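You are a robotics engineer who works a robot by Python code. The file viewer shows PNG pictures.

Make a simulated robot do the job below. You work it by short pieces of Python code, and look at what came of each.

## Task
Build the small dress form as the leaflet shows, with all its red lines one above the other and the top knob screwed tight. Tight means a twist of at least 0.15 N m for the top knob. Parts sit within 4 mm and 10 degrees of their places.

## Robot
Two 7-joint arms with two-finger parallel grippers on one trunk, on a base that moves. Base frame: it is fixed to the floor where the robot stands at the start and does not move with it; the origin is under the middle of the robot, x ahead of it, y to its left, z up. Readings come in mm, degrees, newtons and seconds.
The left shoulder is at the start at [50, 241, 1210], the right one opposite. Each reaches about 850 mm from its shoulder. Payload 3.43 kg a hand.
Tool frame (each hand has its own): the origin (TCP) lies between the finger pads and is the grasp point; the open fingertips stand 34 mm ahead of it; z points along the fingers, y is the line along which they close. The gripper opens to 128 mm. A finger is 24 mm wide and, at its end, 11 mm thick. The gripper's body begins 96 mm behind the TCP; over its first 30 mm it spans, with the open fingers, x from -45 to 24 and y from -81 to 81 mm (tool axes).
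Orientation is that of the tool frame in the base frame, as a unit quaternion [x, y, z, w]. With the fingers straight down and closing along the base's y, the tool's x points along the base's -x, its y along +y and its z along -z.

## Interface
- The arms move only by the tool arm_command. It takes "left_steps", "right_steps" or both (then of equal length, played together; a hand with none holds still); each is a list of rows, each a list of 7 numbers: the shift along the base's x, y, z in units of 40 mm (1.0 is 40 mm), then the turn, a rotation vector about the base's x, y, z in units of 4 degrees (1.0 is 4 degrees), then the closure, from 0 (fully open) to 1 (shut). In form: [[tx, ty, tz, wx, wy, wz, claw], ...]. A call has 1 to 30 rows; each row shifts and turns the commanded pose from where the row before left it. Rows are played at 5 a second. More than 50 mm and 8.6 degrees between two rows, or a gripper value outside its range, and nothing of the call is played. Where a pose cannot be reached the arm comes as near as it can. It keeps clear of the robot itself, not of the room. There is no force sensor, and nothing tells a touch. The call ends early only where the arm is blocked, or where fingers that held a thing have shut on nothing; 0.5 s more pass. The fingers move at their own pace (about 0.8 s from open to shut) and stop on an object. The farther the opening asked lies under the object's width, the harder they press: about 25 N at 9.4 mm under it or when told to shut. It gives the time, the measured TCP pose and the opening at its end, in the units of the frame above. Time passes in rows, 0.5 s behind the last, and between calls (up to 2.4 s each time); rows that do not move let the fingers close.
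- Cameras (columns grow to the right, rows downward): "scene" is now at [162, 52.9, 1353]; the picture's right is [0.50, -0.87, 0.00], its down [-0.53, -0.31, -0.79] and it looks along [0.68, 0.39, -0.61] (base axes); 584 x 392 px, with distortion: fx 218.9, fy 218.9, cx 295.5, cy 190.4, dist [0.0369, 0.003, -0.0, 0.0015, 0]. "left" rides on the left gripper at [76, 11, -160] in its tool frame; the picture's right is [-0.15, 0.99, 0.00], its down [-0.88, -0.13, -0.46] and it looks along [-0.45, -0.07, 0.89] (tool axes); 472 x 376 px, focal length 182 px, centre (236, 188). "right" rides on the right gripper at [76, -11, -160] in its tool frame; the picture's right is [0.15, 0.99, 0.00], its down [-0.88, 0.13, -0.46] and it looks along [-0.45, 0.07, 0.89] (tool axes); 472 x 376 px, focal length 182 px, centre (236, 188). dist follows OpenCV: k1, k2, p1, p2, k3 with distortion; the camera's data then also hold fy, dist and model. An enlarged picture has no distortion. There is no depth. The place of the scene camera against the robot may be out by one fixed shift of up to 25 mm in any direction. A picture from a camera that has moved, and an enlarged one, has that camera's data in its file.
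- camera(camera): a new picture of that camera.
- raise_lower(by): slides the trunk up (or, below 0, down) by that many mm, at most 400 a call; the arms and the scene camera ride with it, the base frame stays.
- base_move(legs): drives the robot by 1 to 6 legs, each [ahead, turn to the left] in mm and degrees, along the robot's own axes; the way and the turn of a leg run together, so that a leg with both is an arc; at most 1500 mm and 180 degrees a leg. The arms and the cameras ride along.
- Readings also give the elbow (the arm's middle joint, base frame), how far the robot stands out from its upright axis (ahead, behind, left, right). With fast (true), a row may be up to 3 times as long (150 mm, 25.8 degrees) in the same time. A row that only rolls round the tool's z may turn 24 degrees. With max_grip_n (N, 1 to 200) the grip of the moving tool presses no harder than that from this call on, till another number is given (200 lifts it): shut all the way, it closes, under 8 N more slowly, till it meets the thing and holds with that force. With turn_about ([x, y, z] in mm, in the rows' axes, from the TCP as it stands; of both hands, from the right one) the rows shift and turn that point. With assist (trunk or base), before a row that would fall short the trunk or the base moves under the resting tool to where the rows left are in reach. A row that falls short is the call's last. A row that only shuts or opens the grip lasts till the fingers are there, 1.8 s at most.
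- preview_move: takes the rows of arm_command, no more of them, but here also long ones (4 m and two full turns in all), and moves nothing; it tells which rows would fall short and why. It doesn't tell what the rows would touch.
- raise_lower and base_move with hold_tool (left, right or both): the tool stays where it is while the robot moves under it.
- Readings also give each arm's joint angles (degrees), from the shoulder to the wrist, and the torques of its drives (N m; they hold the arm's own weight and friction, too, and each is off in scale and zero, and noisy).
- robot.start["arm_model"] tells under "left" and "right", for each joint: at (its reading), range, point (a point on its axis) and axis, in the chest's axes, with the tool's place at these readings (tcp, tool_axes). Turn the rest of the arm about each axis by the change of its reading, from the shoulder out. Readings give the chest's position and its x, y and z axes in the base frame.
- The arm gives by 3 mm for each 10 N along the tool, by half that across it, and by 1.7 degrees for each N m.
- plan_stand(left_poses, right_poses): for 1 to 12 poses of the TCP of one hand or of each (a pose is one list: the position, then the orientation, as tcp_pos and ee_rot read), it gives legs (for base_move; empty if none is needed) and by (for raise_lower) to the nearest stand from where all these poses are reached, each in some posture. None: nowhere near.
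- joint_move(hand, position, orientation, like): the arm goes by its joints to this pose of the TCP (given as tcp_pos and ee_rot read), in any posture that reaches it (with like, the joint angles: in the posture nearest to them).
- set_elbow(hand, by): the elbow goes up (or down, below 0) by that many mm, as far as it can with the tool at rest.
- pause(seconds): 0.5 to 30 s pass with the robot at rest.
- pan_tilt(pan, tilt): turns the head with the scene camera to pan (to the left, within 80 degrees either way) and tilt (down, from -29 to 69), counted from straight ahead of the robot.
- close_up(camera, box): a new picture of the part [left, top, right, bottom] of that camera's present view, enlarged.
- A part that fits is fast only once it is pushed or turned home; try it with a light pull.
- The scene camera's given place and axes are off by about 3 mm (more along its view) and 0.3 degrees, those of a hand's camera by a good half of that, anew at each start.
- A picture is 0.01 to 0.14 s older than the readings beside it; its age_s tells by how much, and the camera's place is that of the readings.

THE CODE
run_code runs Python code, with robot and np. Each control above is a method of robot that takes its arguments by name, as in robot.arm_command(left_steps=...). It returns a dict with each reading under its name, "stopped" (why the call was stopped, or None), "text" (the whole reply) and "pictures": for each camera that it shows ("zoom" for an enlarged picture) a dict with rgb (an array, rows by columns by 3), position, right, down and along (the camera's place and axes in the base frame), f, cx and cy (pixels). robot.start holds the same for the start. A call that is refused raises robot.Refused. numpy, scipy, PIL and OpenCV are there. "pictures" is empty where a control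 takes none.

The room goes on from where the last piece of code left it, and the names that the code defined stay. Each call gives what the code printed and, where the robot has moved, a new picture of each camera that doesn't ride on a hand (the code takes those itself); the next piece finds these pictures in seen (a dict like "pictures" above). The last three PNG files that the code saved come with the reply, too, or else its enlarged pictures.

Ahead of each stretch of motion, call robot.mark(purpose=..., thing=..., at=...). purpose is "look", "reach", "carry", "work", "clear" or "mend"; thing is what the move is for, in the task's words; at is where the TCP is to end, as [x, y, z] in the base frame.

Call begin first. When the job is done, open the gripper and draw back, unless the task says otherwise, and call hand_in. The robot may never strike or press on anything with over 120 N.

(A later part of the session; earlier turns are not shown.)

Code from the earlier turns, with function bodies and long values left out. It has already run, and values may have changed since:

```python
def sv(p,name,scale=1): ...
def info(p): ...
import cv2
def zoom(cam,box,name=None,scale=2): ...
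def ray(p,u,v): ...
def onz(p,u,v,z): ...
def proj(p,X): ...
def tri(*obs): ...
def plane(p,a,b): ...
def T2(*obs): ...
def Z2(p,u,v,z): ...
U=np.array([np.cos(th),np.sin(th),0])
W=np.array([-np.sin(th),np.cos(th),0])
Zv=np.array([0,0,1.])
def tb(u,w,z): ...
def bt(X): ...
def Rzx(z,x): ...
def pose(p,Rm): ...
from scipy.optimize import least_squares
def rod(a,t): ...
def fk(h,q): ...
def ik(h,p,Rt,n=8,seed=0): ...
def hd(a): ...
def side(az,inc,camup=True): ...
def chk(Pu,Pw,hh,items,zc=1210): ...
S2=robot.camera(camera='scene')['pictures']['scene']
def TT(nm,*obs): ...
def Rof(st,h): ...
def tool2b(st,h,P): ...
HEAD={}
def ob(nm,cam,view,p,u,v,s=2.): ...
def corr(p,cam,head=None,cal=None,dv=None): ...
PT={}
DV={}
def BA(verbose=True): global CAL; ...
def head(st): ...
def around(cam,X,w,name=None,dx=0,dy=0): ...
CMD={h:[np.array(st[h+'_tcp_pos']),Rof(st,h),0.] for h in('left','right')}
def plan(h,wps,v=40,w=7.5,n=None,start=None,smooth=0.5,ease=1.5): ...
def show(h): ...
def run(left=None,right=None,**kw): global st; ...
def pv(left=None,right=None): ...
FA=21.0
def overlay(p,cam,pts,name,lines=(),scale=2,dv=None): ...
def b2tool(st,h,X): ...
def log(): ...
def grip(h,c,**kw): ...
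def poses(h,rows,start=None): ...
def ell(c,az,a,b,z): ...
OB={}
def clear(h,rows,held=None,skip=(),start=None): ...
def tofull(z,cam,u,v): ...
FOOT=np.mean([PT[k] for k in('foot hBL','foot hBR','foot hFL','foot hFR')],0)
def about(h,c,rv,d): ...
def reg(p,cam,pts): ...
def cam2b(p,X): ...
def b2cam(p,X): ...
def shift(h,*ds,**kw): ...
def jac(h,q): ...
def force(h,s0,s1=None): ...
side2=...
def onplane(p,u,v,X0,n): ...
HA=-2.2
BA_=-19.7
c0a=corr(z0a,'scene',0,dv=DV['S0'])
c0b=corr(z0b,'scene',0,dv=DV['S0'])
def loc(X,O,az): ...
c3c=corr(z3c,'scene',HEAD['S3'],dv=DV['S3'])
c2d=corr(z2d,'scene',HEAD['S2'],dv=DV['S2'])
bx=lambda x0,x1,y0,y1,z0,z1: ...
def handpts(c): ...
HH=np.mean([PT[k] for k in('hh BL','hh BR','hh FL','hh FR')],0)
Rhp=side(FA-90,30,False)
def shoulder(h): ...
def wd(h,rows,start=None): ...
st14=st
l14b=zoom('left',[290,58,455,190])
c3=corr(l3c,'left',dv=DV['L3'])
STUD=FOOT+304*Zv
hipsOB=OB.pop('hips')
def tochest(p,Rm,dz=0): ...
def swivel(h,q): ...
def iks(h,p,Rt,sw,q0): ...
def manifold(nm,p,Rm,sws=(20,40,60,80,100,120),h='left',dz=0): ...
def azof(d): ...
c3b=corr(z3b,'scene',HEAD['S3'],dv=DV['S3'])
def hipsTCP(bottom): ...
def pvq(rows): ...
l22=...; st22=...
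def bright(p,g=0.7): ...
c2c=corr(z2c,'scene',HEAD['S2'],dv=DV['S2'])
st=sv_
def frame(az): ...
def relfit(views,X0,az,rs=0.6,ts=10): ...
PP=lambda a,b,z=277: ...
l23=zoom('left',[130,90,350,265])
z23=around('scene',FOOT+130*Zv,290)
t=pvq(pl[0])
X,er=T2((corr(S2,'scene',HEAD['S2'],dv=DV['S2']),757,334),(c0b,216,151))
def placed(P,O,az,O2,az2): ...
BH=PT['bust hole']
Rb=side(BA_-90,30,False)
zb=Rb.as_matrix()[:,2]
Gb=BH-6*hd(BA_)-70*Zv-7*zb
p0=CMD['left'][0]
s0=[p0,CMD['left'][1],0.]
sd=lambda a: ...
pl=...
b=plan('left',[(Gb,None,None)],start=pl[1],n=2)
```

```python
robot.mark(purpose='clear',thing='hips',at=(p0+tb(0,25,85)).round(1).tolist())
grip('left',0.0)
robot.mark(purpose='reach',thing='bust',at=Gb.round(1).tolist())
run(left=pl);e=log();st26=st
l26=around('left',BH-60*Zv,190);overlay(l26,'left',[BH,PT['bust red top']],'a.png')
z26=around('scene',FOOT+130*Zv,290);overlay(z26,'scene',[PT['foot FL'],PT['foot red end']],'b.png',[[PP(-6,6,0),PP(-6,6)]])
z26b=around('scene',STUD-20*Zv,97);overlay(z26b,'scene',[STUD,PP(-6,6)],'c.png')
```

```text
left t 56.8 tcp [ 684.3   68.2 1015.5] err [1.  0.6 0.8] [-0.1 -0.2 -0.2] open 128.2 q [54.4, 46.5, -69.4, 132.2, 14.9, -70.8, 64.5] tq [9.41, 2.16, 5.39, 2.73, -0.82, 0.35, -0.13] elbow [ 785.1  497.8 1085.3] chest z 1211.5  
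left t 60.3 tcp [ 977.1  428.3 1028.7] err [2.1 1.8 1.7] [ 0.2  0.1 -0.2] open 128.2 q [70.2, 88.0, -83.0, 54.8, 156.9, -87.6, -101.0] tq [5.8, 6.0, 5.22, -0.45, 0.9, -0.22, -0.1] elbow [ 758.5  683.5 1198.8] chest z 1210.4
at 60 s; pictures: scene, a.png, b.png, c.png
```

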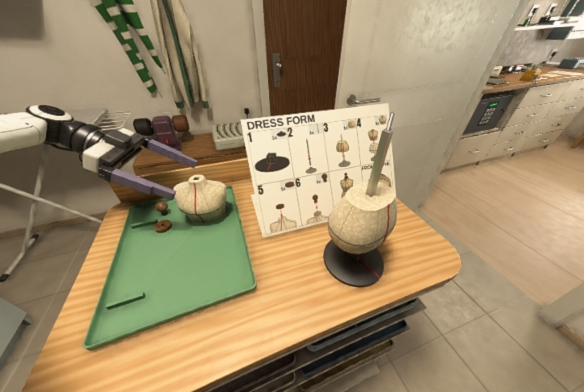

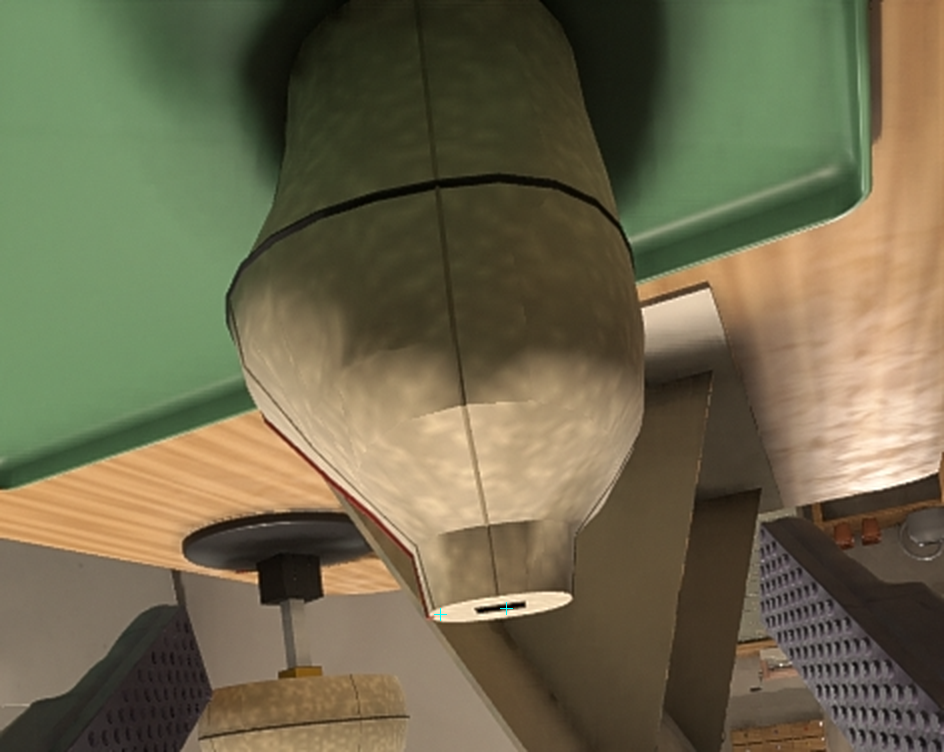

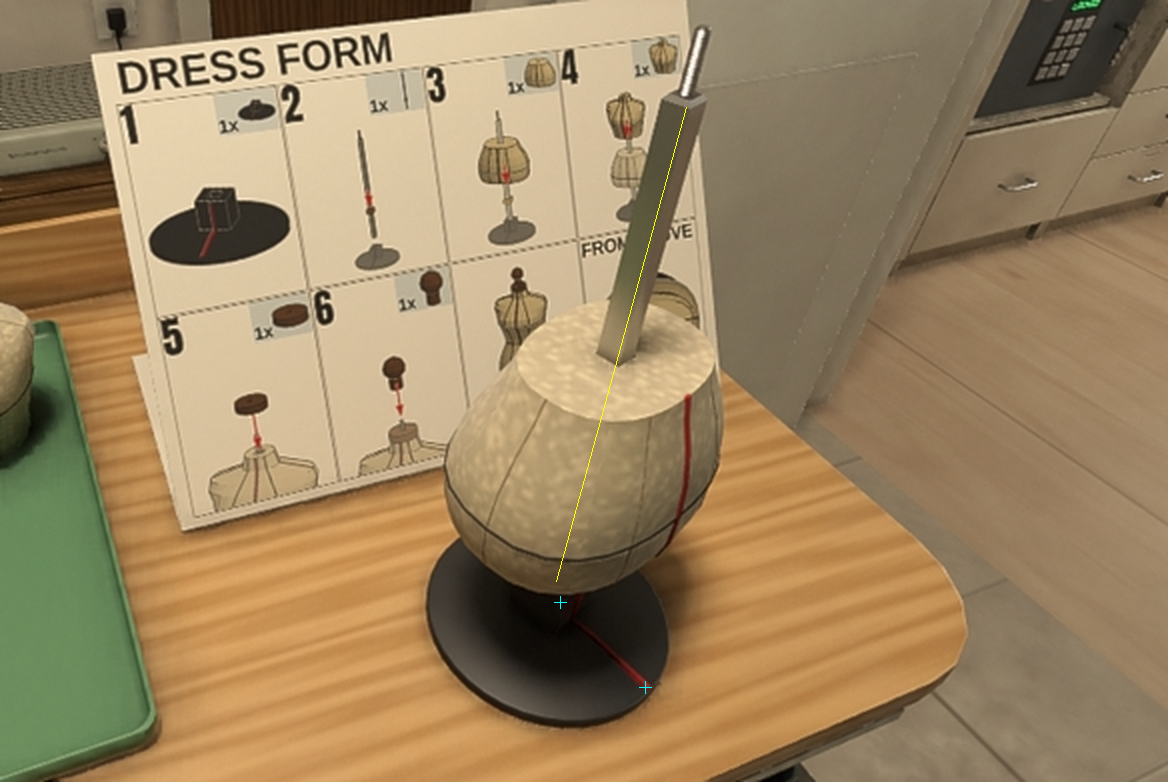

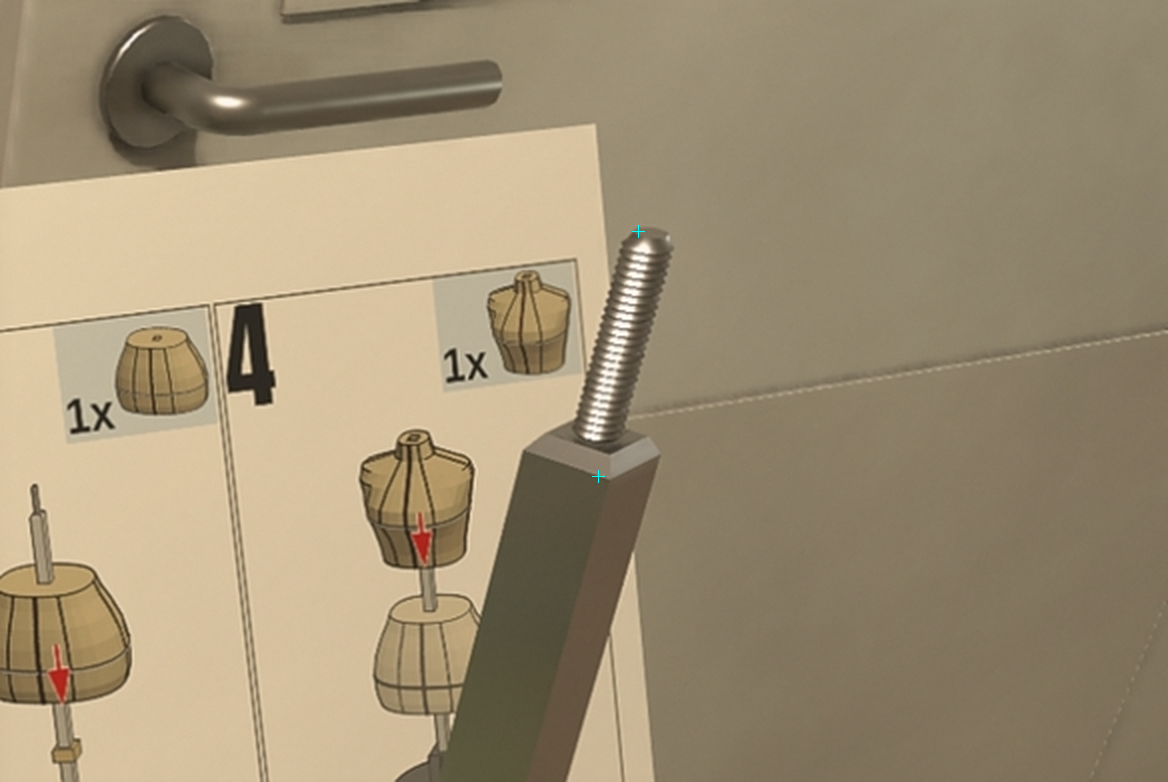

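```python
c26=reg(l26,'left',[(BH,(501,607))])
print('ring',[loc(Z2(c26,u,v,BH[2]-73.6),BH,BA_) for u,v in[(229,318),(229,296),(241,268),(273,238),(327,211),(384,192),(437,184),(499,179),(556,186),(595,204),(620,232),(632,262)]])
print('back silhouette',[loc(onplane(c26,u,v,BH+17*hd(BA_+90),hd(BA_+90)),BH,BA_) for u,v in[(575,60),(600,165),(634,270),(645,345),(642,425),(610,490)]])
sv_=st;st=st14;c14b=reg(l14b,'left',[('bust red ring',(219,414)),('bust red top',(402,708))]);st=sv_
BF={}
for nm,obs in dict(FLring=[(c2d,240,386),(c3c,604,499),(c14b,368,351)],FLbot=[(c2d,240,540),(c3c,730,597),(c14b,348,141)],Lring=[(c26,437,184),(c14b,708,280)],Lsh=[(c26,465,405),(c14b,782,508),(c3c,504,235)]).items():
    X,er=T2(*obs);BF[nm]=loc(X,BH,BA_);print(nm,BF[nm],er)
print('Lbot',loc(Z2(c14b,592,63,BH[2]-123.5),BH,BA_),'red',loc(PT['bust red bot'],BH,BA_),loc(PT['bust red ring'],BH,BA_))
print('hole in tool',b2tool(st,'left',onplane(corr(l26,'left'),501,607,BH,hd(BA_+90))))
```

```text
reg left [-5.5 -1.4] [0. 0.]
ring [[-54.4, 23.0, -73.6], [-51.1, 32.6, -73.6], [-44.7, 42.9, -73.6], [-35.1, 51.6, -73.6], [-22.4, 57.5, -73.6], [-10.5, 60.5, -73.6], [-0.3, 60.1, -73.6], [11.7, 58.4, -73.6], [22.8, 53.1, -73.6], [31.0, 44.7, -73.6], [37.2, 32.5, -73.6], [41.3, 18.7, -73.6]]
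back silhouette [[34.8, 17.0, -125.8], [37.3, 17.0, -99.1], [41.7, 17.0, -72.5], [41.8, 17.0, -54.2], [38.6, 17.0, -35.4], [29.2, 17.0, -21.2]]
reg left [-9.8  0.3] [4.5 0.4]
FLring [-50.4, 34.2, -72.8] [0.3, 0.4, 0.3]
FLbot [-33.6, 22.9, -125.0] [0.3, 0.4, 0.8]
Lring [-0.2, 61.2, -72.9] [0.0, 0.0]
Lsh [-0.3, 65.6, -28.0] [0.1, 0.1, 0.1]
Lbot [-1.5, 50.2, -123.5] red [-38.8, -1.0, -123.2] [-57.1, 0.1, -73.4]
hole in tool [-8.89095698  3.5810619  56.59975009]
at 60 s; pictures: none, as the robot has not moved
```

```python
Gb=BH-8.3*hd(BA_)-73.5*Zv-7*zb+tb(-.4,-1,0)
pl=plan('left',[(Gb,None,None)],v=30);clear('left',pl[0],skip=('bust',));print(pvq(pl[0]))
run(left=pl);st27=st
z27=around('scene',BH-60*Zv,112);l27=zoom('left',[130,50,350,225])
grip('left',1.0);st28=st;l28=zoom('left',[130,50,350,225]);z28=around('scene',BH-60*Zv,112)
robot.mark(purpose='carry',thing='bust',at=(FOOT+207*Zv).round(1).tolist())
run(left=shift('left',tb(0,0,12),n=3));e=log();print(force('left',st27),force('left',st28))
l29=zoom('left',[130,50,350,225]);z29=around('scene',BH-60*Zv,112)
side2([l27,l28,l29],'a.png');side2([z27,z28,z29],'b.png')
```

```text
{'leaf': [131, 209], 'foot': [301, 415], 'knob': [70, 45], 'pole': [369, 463], 'board': [54, 40], 'hips': [313, 397], 'minz': [911, 931]}
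every row is in reach
left t 61.6 tcp [957.1 383.8 938.9] err [-0.1 -0.1  0.4] [ 0.1  0.2 -0. ] open 128.2 q [58.4, 82.9, -85.9, 58.5, 165.1, -75.1, -110.5] tq [7.0, 8.11, 5.06, -0.7, 0.81, -0.38, -0.12] elbow [ 765.8  666.8 1176.8] chest z 1210.4  
left t 62.9 tcp [957.3 383.  938.7] err [ 0.  -0.9  0.2] [ 0.1  0.2 -0. ] open 99.0 q [58.4, 82.9, -85.7, 58.5, 165.0, -75.1, -110.2] tq [6.34, 7.79, 4.73, -0.74, 0.92, -0.47, -0.19] elbow [ 765.8  666.8 1176.8] chest z 1210.4  
left t 63.8 tcp [957.  384.8 952.5] err [-0.2  0.9  2. ] [ 0.   0.1 -0. ] open 99.0 q [59.5, 84.2, -84.7, 60.1, 163.6, -75.3, -108.4] tq [7.14, 8.12, 5.58, -0.76, 1.2, -0.55, -0.18] elbow [ 763.9  674.8 1186. ] chest z 1210.4  
[-0.3 -0.1  1.6] [0.2 0.1 1.9]
at 64 s; pictures: scene, a.png, b.png
```

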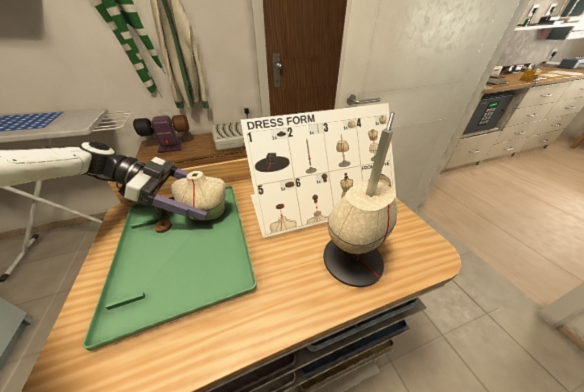

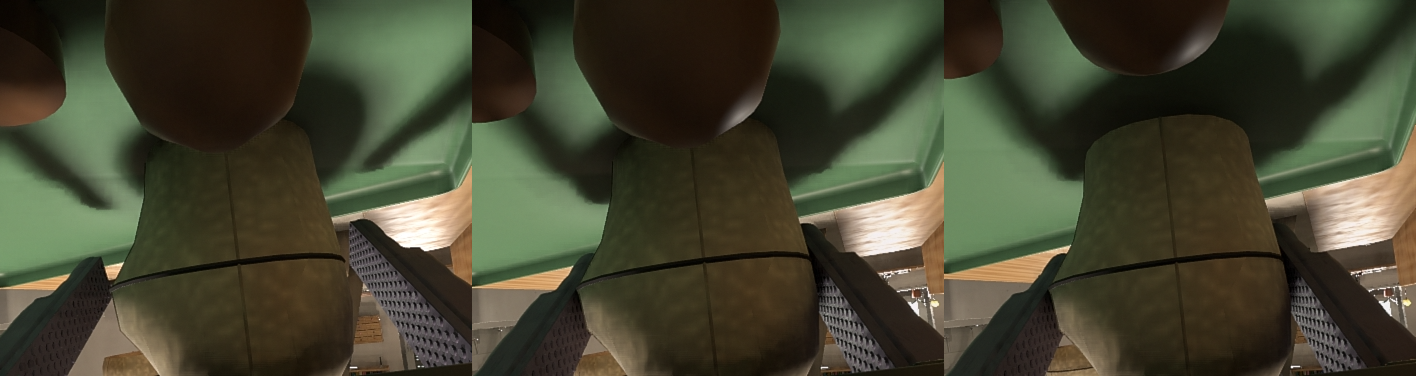

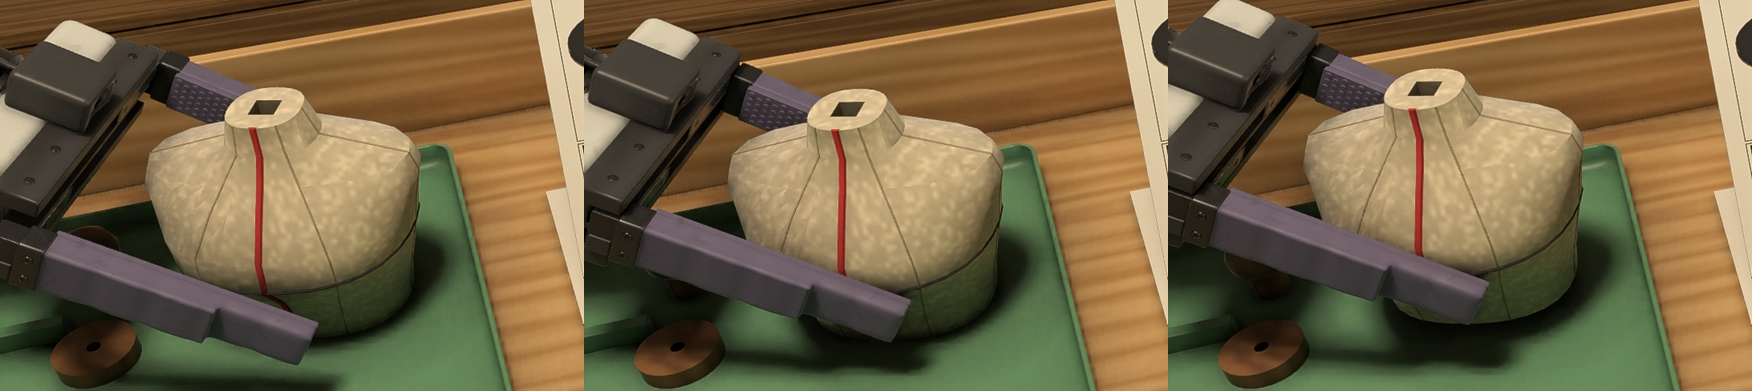

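```python
Bbot=Rb.inv().apply(BH-123.5*Zv-1.7*hd(BA_)-Gb);print(Bbot)
bustOB=OB.pop('bust');Hbust=Rb.inv().apply(bustOB[::7]-Gb)
def bustTCP(bottom): return bottom-Rhp.apply(Bbot)
hi=bustTCP(STUD+20*Zv)-1.0*hd(FA)
pl=plan('left',[(Gb+tb(-5,0,80),None,None),(tb(880,350,1170),sd(-100),None),(tb(775,220,1305),sd(-82),None),(hi+tb(15,30,8),sd(-71),None),(hi,Rhp,None)],v=38)
d=plan('left',[(bustTCP(FOOT+150*Zv),None,None)],start=pl[1],n=8,ease=0)
t=pvq(pl[0]+d[0]);print(len(pl[0]),t,wd('left',pl[0]));clear('left',pl[0],Hbust)
if t.startswith('every'):
    run(left=pl);e=log();st30=st
    l30=zoom('left',[130,50,350,225]);side2([l29,l30],'a.png',1.5)
    l30b=zoom('left',[165,78,290,178]);sv(bright(l30b),'b.png',2)
    z30b=zoom('scene',[330,50,462,138]);sv(bright(z30b),'c.png',2)
```

```text
[43.83942451  6.63949296 31.06788937]
19 every row is in reach [545, 535, 519, 494, 470, 448, 428, 406, 384, 365, 350, 341, 335, 327, 323, 324, 332, 342, 346]
{'leaf': [88, 173, 58], 'foot': [322, 408, 298], 'knob': [68, 58, 53], 'pole': [49, 142, 20], 'board': [116, 48, 86], 'hips': [198, 258, 170], 'minz': [927, 947, 899]}
left t 68.1 tcp [ 675.2   64.5 1304.8] err [1.6 2.  1.7] [-0.2  0.2 -0. ] open 99.0 q [94.2, 33.3, -49.1, 118.6, 59.5, -96.8, 53.7] tq [12.49, -0.39, 5.41, -1.4, -0.91, 0.5, -0.1] elbow [ 793.1  405.8 1241.5] chest z 1209.5
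at 68 s; pictures: scene, a.png, b.png, c.png
```

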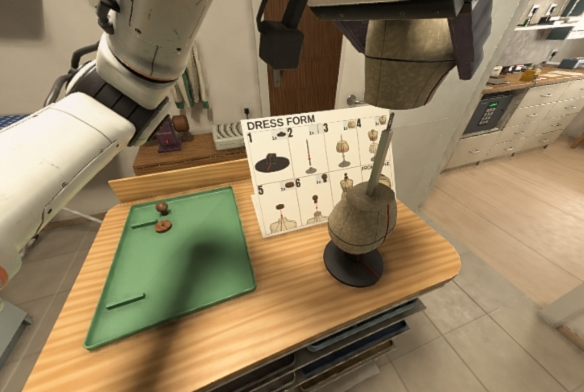

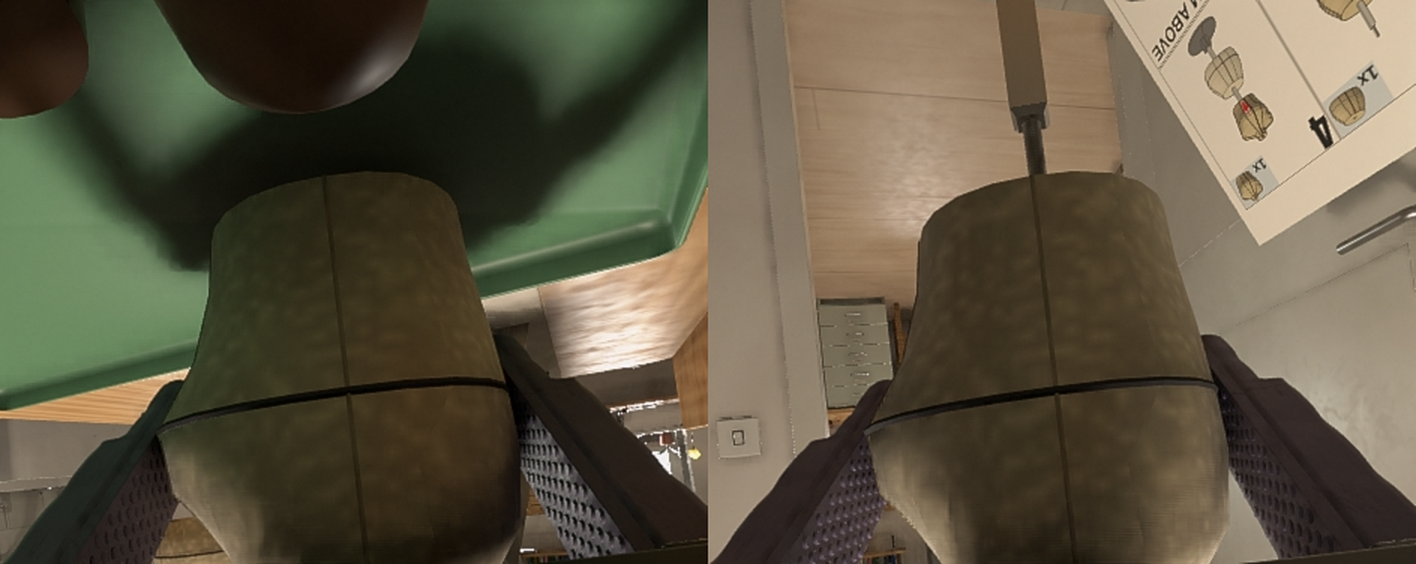

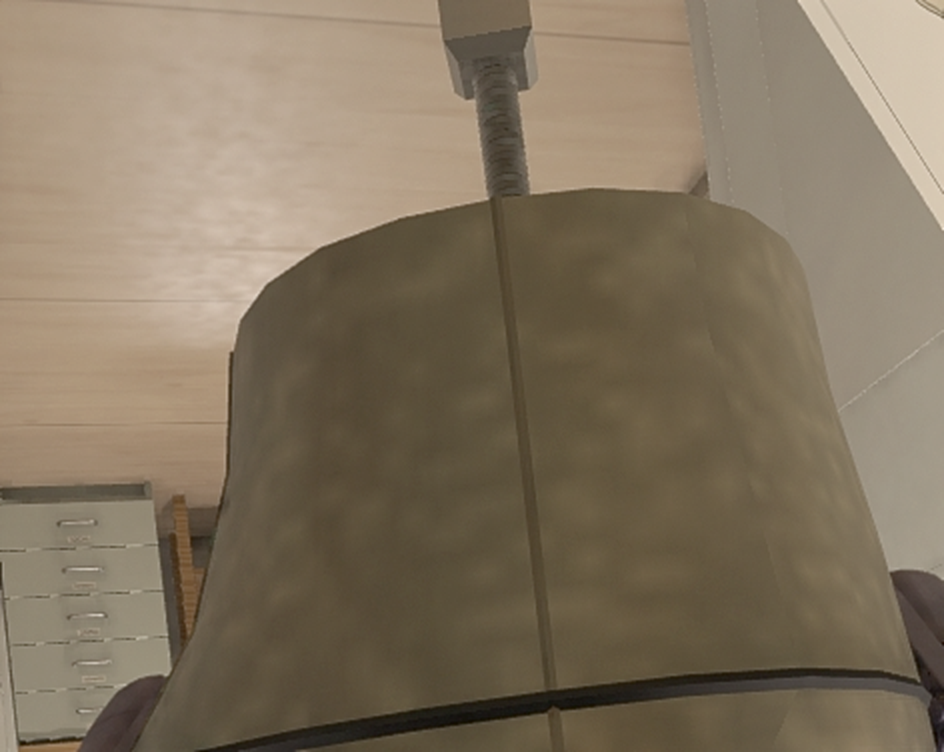

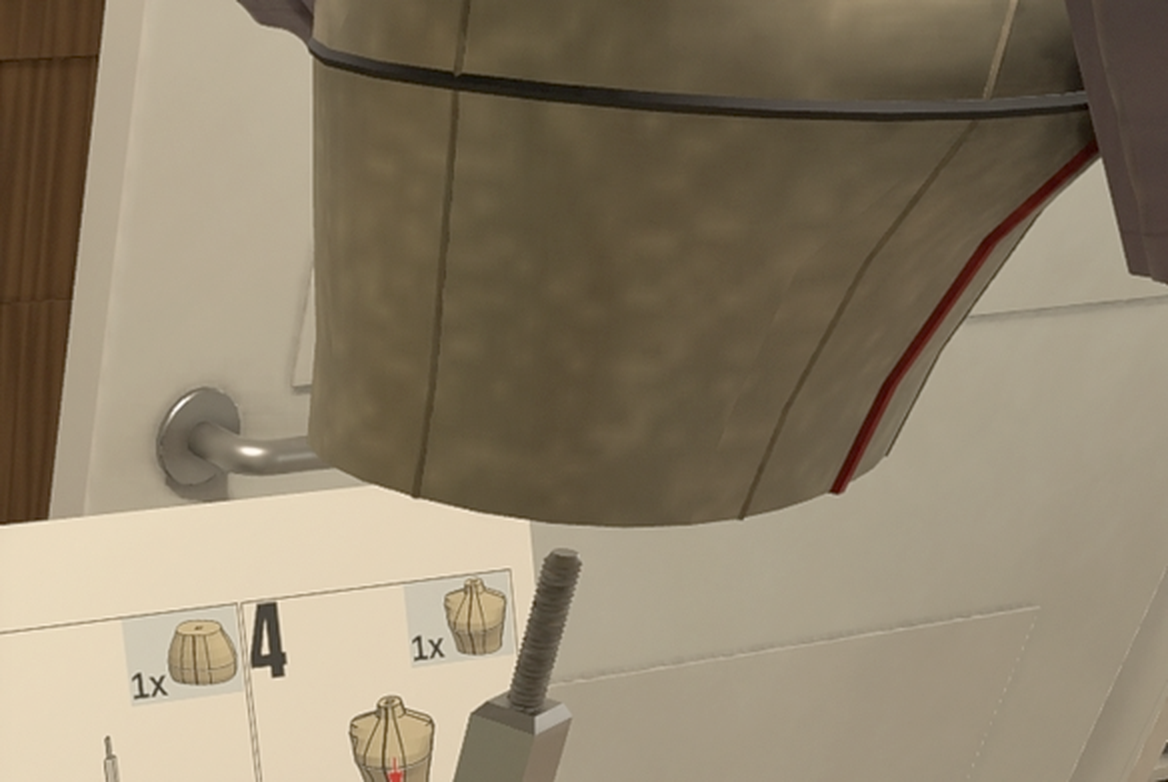

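```python
X,er=T2((c2c,452,279),(c3b,559,285),(c0a,534,213),(c3,322,287));w_=loc(X,HH,HA);print('waist seam',w_,er)
t_,r_=relfit([(l30b,'left',[(PP(-6,6),(444,41)),(PP(6,6),(532,26))],[((0,61.2,50.4),(552,699),4),((0,49.4,0),(496,199),4)]),
 (z30b,'scene',[(PP(-6,6),(531,735)),(PP(6,6),(471,715)),(PP(-6,-6),(571,716))],[((0,61.2,50.4),(457,85),3),((0,49.4,0),(416,497),3),((-50.4,34.2,50.4),(984,108),4),((w_[0],w_[1],0),(741,519),4),((-37,0,0),(836,492),4)])],STUD,FA)
print('by readings',np.round(frame(FA).T@(tool2b(st,'left',Bbot)-STUD),1))
```

```text
waist seam [-34.6, 23.1, -0.2] [0.4, 0.6, 0.4, 0.1]
cost 10.1 offset (back,left,up) [-0.29  1.54 18.54] +- [0.51 0.78 0.51] rot [0.74 0.31 0.13] +- [0.39 0.31 0.47]
by readings [ 1.   1.2 21.7]
at 68 s; pictures: none, as the robot has not moved
```

```python
run(left=shift('left',-1.3*hd(FA+90)-12*Zv,-25*Zv,-23*Zv,v=9,smooth=0));F=force('left',st30);print(F)
l31=zoom('left',[130,50,350,225])
def zerr(): return st['left_tcp_pos'][2]-CMD['left'][0][2]
if not st['stopped'] and zerr()<3 and F[2]>-2.5:
    run(left=shift('left',-103*Zv,v=17));st32=st
    if not st['stopped'] and zerr()<3:
        run(left=shift('left',-11*Zv,n=3));print(force('left',st32))
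e=log();l33=zoom('left',[130,50,350,225]);side2([l30,l31,l33],'a.png')
z33=around('scene',FOOT+170*Zv,290);overlay(z33,'scene',[PT['foot FL'],PT['foot red end'],STUD],'b.png')
```

```text
left t 70.3 tcp [ 673.    64.9 1260.3] err [-1.   3.6 17.2] [-1.4 -1.2 -0.2] open 99.0 q [88.3, 36.4, -52.6, 125.5, 53.1, -93.1, 56.8] tq [-1.08, 0.13, -5.67, -0.82, 4.11, -2.3, 0.22] elbow [ 797.9  421.5 1212.6] chest z 1210.5  
[ -0.5  -1.6 -28.5]
at 70 s; pictures: scene, a.png, b.png
```

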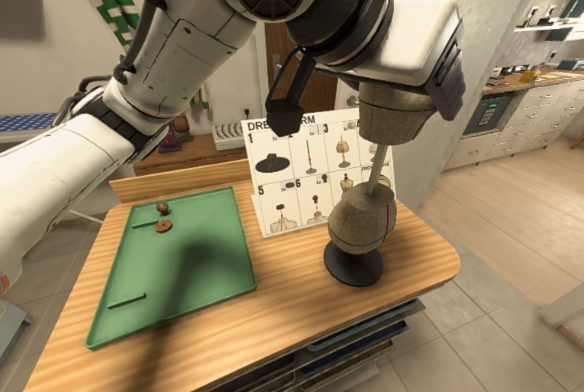

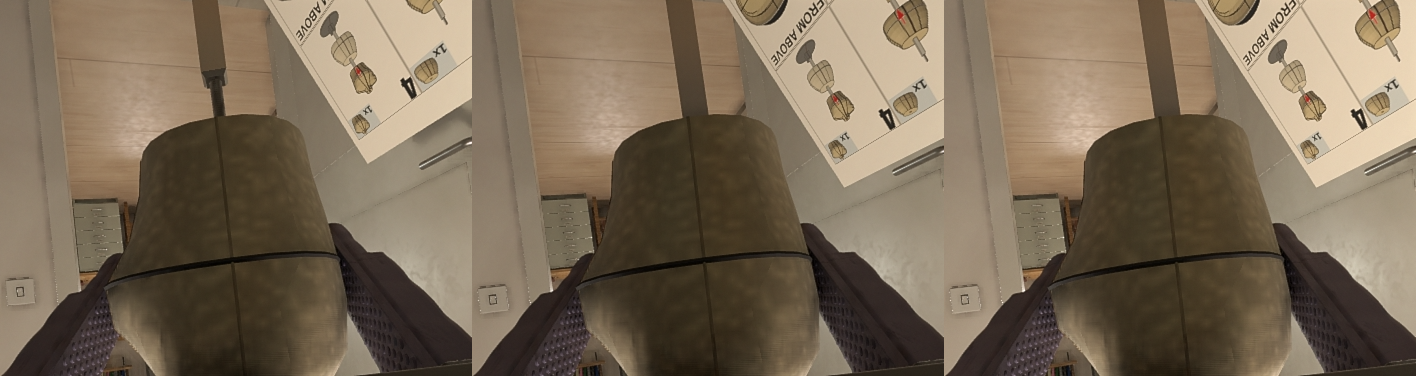

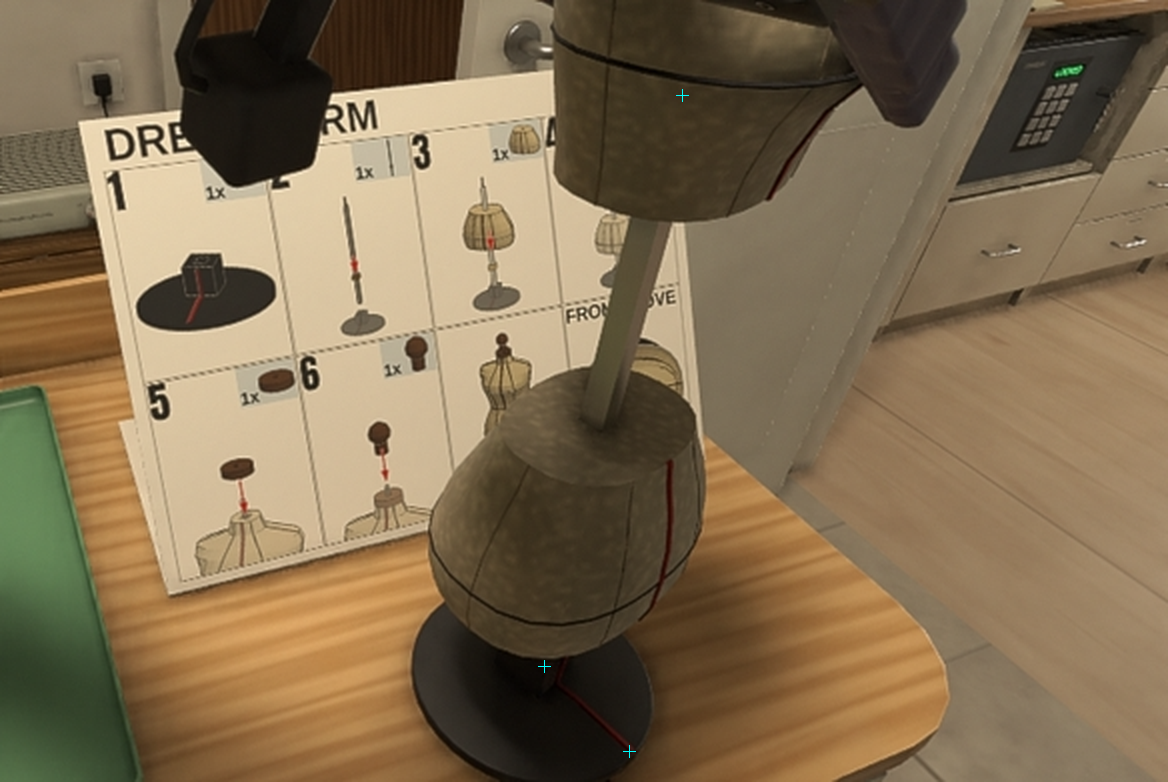

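```python
l31b=zoom('left',[165,50,290,150]);z31b=zoom('scene',[325,95,457,183])
sv(bright(l31b),'a.png',2);sv(bright(z31b),'b.png',2)
l31c=zoom('left',[165,78,290,178]);side2([bright(l30b),bright(l31c)],'c.png',1.5)
```

```text
at 70 s; pictures: a.png, b.png, c.png
```

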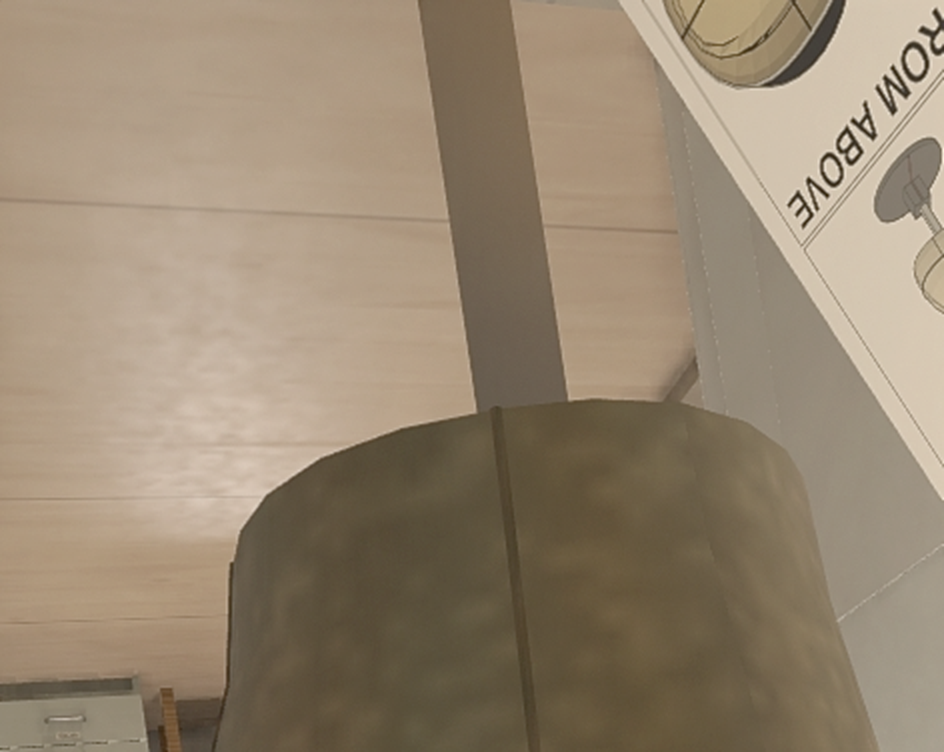

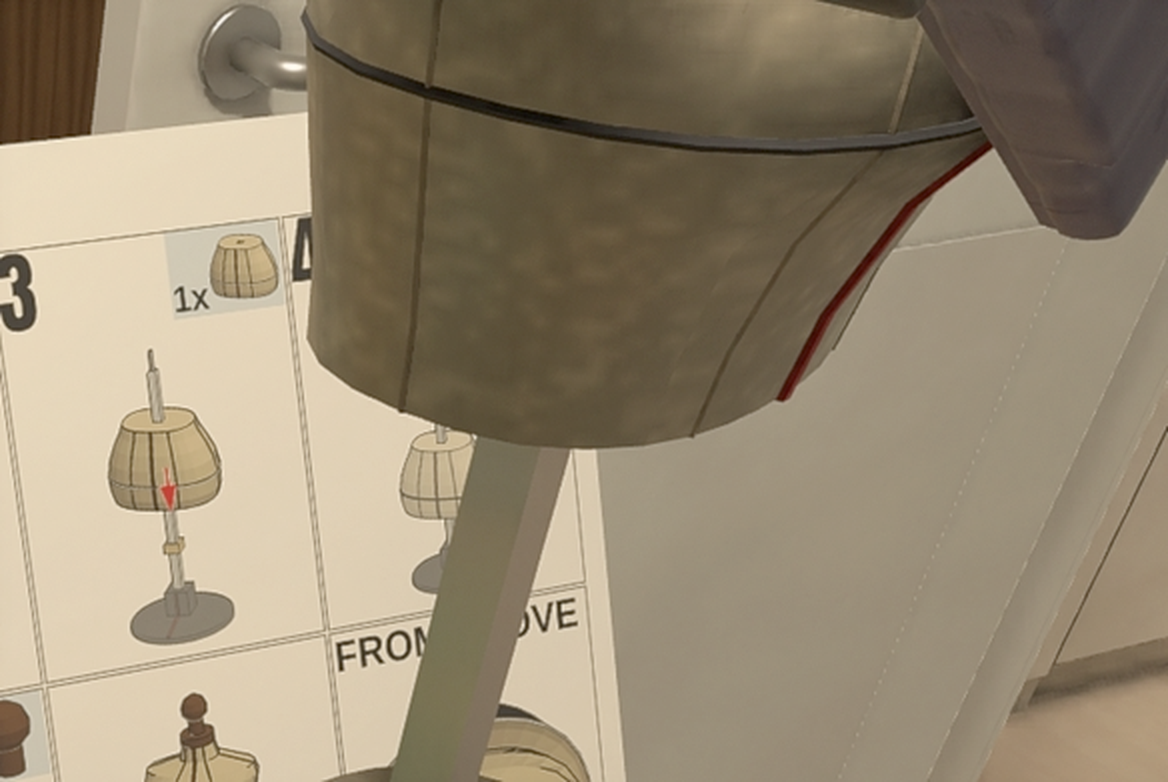

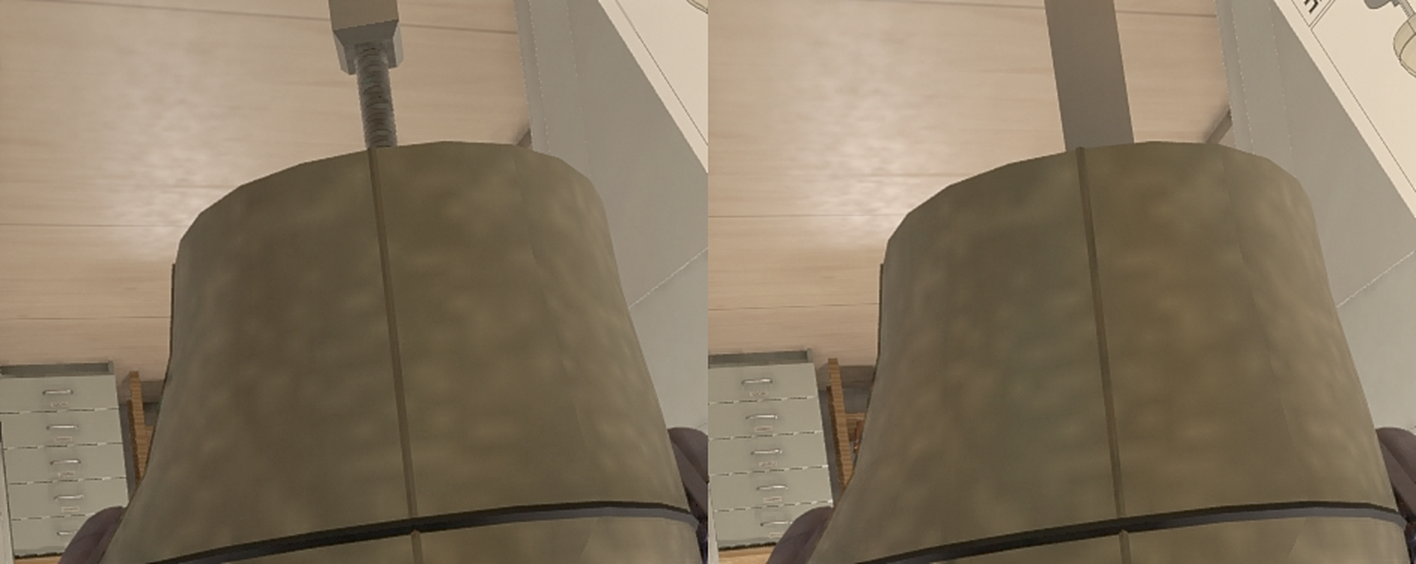

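```python
def polefit(views,X0,az):
    def f(x):
        Rm=cv2.Rodrigues(np.radians(x[3:6]))[0]@frame(az);res=list(x[3:6]/1.5)+list(x[:3]/10)+list(x[6:8]/5)+[x[8]/2]
        for i,(p,cam,edges,lp) in enumerate(views):
            dv=x[9+6*i:15+6*i];c=corr(p,cam,head(st),dv=dv);res+=list(dv/[1.2,1.2,1.2,.15,.15,.15])
            for (a,b),uvs in edges:
                Fm=frame(az+x[8]);A=FOOT+Fm@[a,b,-15];B=FOOT+Fm@[a,b,279]+frame(az)@[x[6],x[7],0]
                q=(proj(c,np.array([A,B]))+.25)*2;dd=q[1]-q[0];nn=np.array([-dd[1],dd[0]])/np.linalg.norm(dd)
                res+=[((np.array(uv)-q[0])@nn)/1.2 for uv in uvs]
            for L,uv,s in lp: res+=list(((proj(c,X0+x[:3]+Rm@np.array(L))[0]+.25)*2-uv)/s)
        return np.array(res)
    s=least_squares(f,np.zeros(9+6*len(views)));C=np.linalg.inv(s.jac.T@s.jac);F=frame(az)
    G=np.zeros((2,len(s.x)));G[:,:3]=F.T[:2];G[0,6]=G[1,7]=-1
    print('cost',round(s.cost,1),'part',np.round(F.T@s.x[:3],2),'rot',np.round(F.T@s.x[3:6],2),'pole top, yaw',np.round(s.x[6:9],2),'part-pole (back,left)',np.round(G@s.x,2),'+-',np.round(np.sqrt(np.diag(G@C@G.T)),2))
polefit([(l31b,'left',[((-6,6),[(418,0),(477,410)]),((6,6),[(511,0),(567,400)])],[((0,61.2,50.4),(548,699+210.6),3),((0,49.4,0),(496,408),3)]),
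 (z31b,'scene',[((6,6),[(477,437),(392,780)]),((-6,6),[(542,447),(449,780)]),((-6,-6),[(571,449),(477,780)])],[((0,61.2,50.4),(429,93),3),((0,49.4,0),(402,412),3),((-50.4,34.2,50.4),(888,142),4),((w_[0],w_[1],0),(693,436),4),((-37,0,0),(782,399),4)])],FOOT+279*Zv,FA)
```

```text
cost 5.9 part [-2.78  2.23 -0.2 ] rot [-0.33 -0.74  0.42] pole top, yaw [-0.65  1.45  0.46] part-pole (back,left) [-2.13  0.78] +- [0.68 0.87]
at 70 s; pictures: none, as the robot has not moved
```

```python
robot.mark(purpose='mend',thing='bust',at=bustTCP(FOOT+268*Zv).round(1).tolist())
def steps(h,*ds,c=None):
    c=CMD[h][2] if c is None else c
    return [[float(a) for a in d/40]+[0,0,0,c] for d in ds],[CMD[h][0]+np.sum(ds,0),CMD[h][1],c]
dl=2.1*hd(FA)-0.6*hd(FA+90)
run(left=steps('left',9*Zv,9*Zv,2*Zv+dl,-2*Zv,-3*Zv,-3*Zv,-4*Zv));F=force('left',st30);print(F)
l34=zoom('left',[165,78,290,178]);side2([bright(l31c),bright(l34)],'c.png',1.5)
```

```text
left t 72.1 tcp [ 678.    62.1 1252.7] err [1.8 0.6 1.6] [ 0.3 -0.   0. ] open 99.0 q [87.8, 36.3, -52.3, 124.4, 54.5, -93.2, 56.3] tq [11.81, 0.84, 5.29, -1.32, -1.12, 0.66, -0.21] elbow [ 799.1  416.3 1214. ] chest z 1211.0  
[ 0.8 -1.4 -0.1]
at 72 s; pictures: scene, c.png
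```

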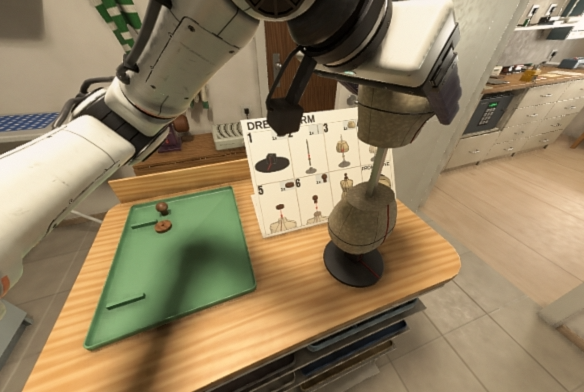

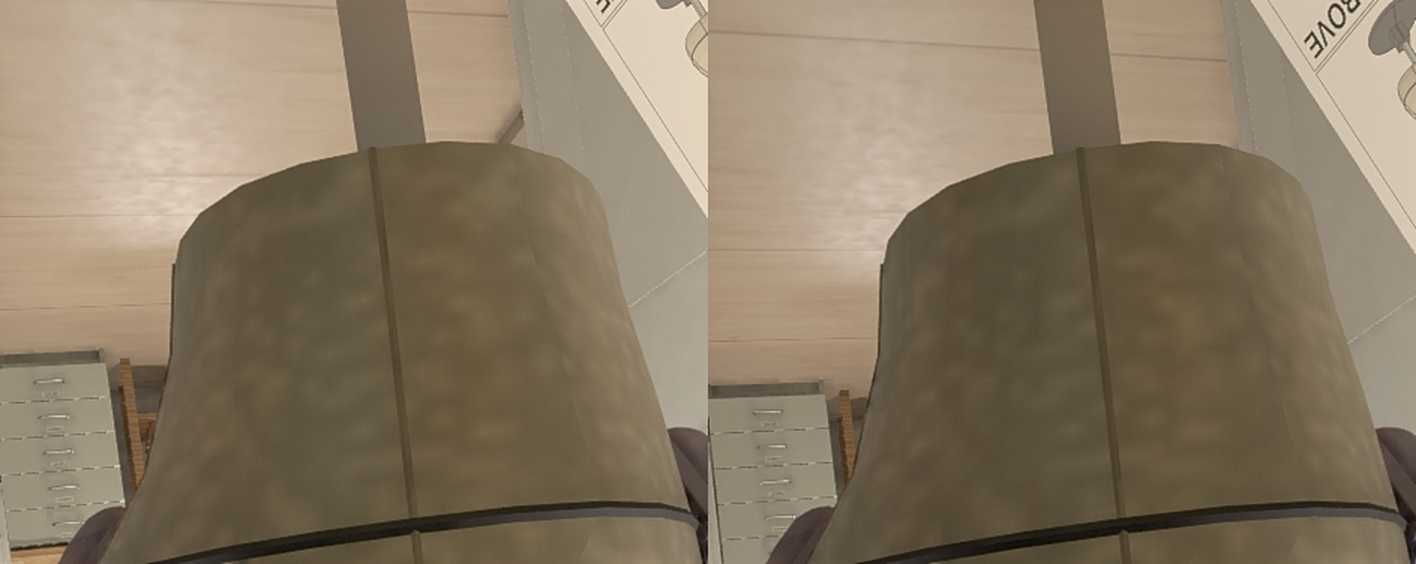

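```python
robot.mark(purpose='carry',thing='bust',at=bustTCP(FOOT+153.5*Zv).round(1).tolist())
run(left=plan('left',[about('left',FOOT+300*Zv,-0.3*hd(FA),-112*Zv)],v=15));st32=st;print(force('left',st30))
if not st['stopped'] and zerr()<3.5:
    run(left=shift('left',-10*Zv,n=3));print(force('left',st32))
e=log()
z35=around('scene',FOOT+170*Zv,290);overlay(z35,'scene',[PT['foot FL'],PT['foot red end'],STUD],'a.png')
z35b=around('scene',STUD-20*Zv,97);overlay(z35b,'scene',[STUD,PP(-6,6)],'b.png')
```

```text
left t 74.3 tcp [ 676.8   62.  1141.7] err [0.6 0.4 2.6] [0.5 0.1 0. ] open 99.0 q [73.4, 41.8, -61.1, 132.7, 38.3, -84.2, 61.3] tq [12.05, 0.42, 5.81, 0.03, -0.98, 0.43, -0.18] elbow [ 800.3  453.5 1151.6] chest z 1210.5  
[-1.2  4.1  1.7]
left t 75.2 tcp [ 676.    62.5 1135.7] err [-0.1  0.9  6.6] [-0.   0.1  0. ] open 99.0 q [72.3, 42.1, -61.5, 133.1, 36.7, -83.5, 61.6] tq [6.92, 1.64, 2.34, -0.21, 0.2, -0.25, -0.15] elbow [ 801.1  452.6 1147.5] chest z 1209.1  
[ 0.3 -0.8 -8.4]
at 75 s; pictures: scene, a.png, b.png
```

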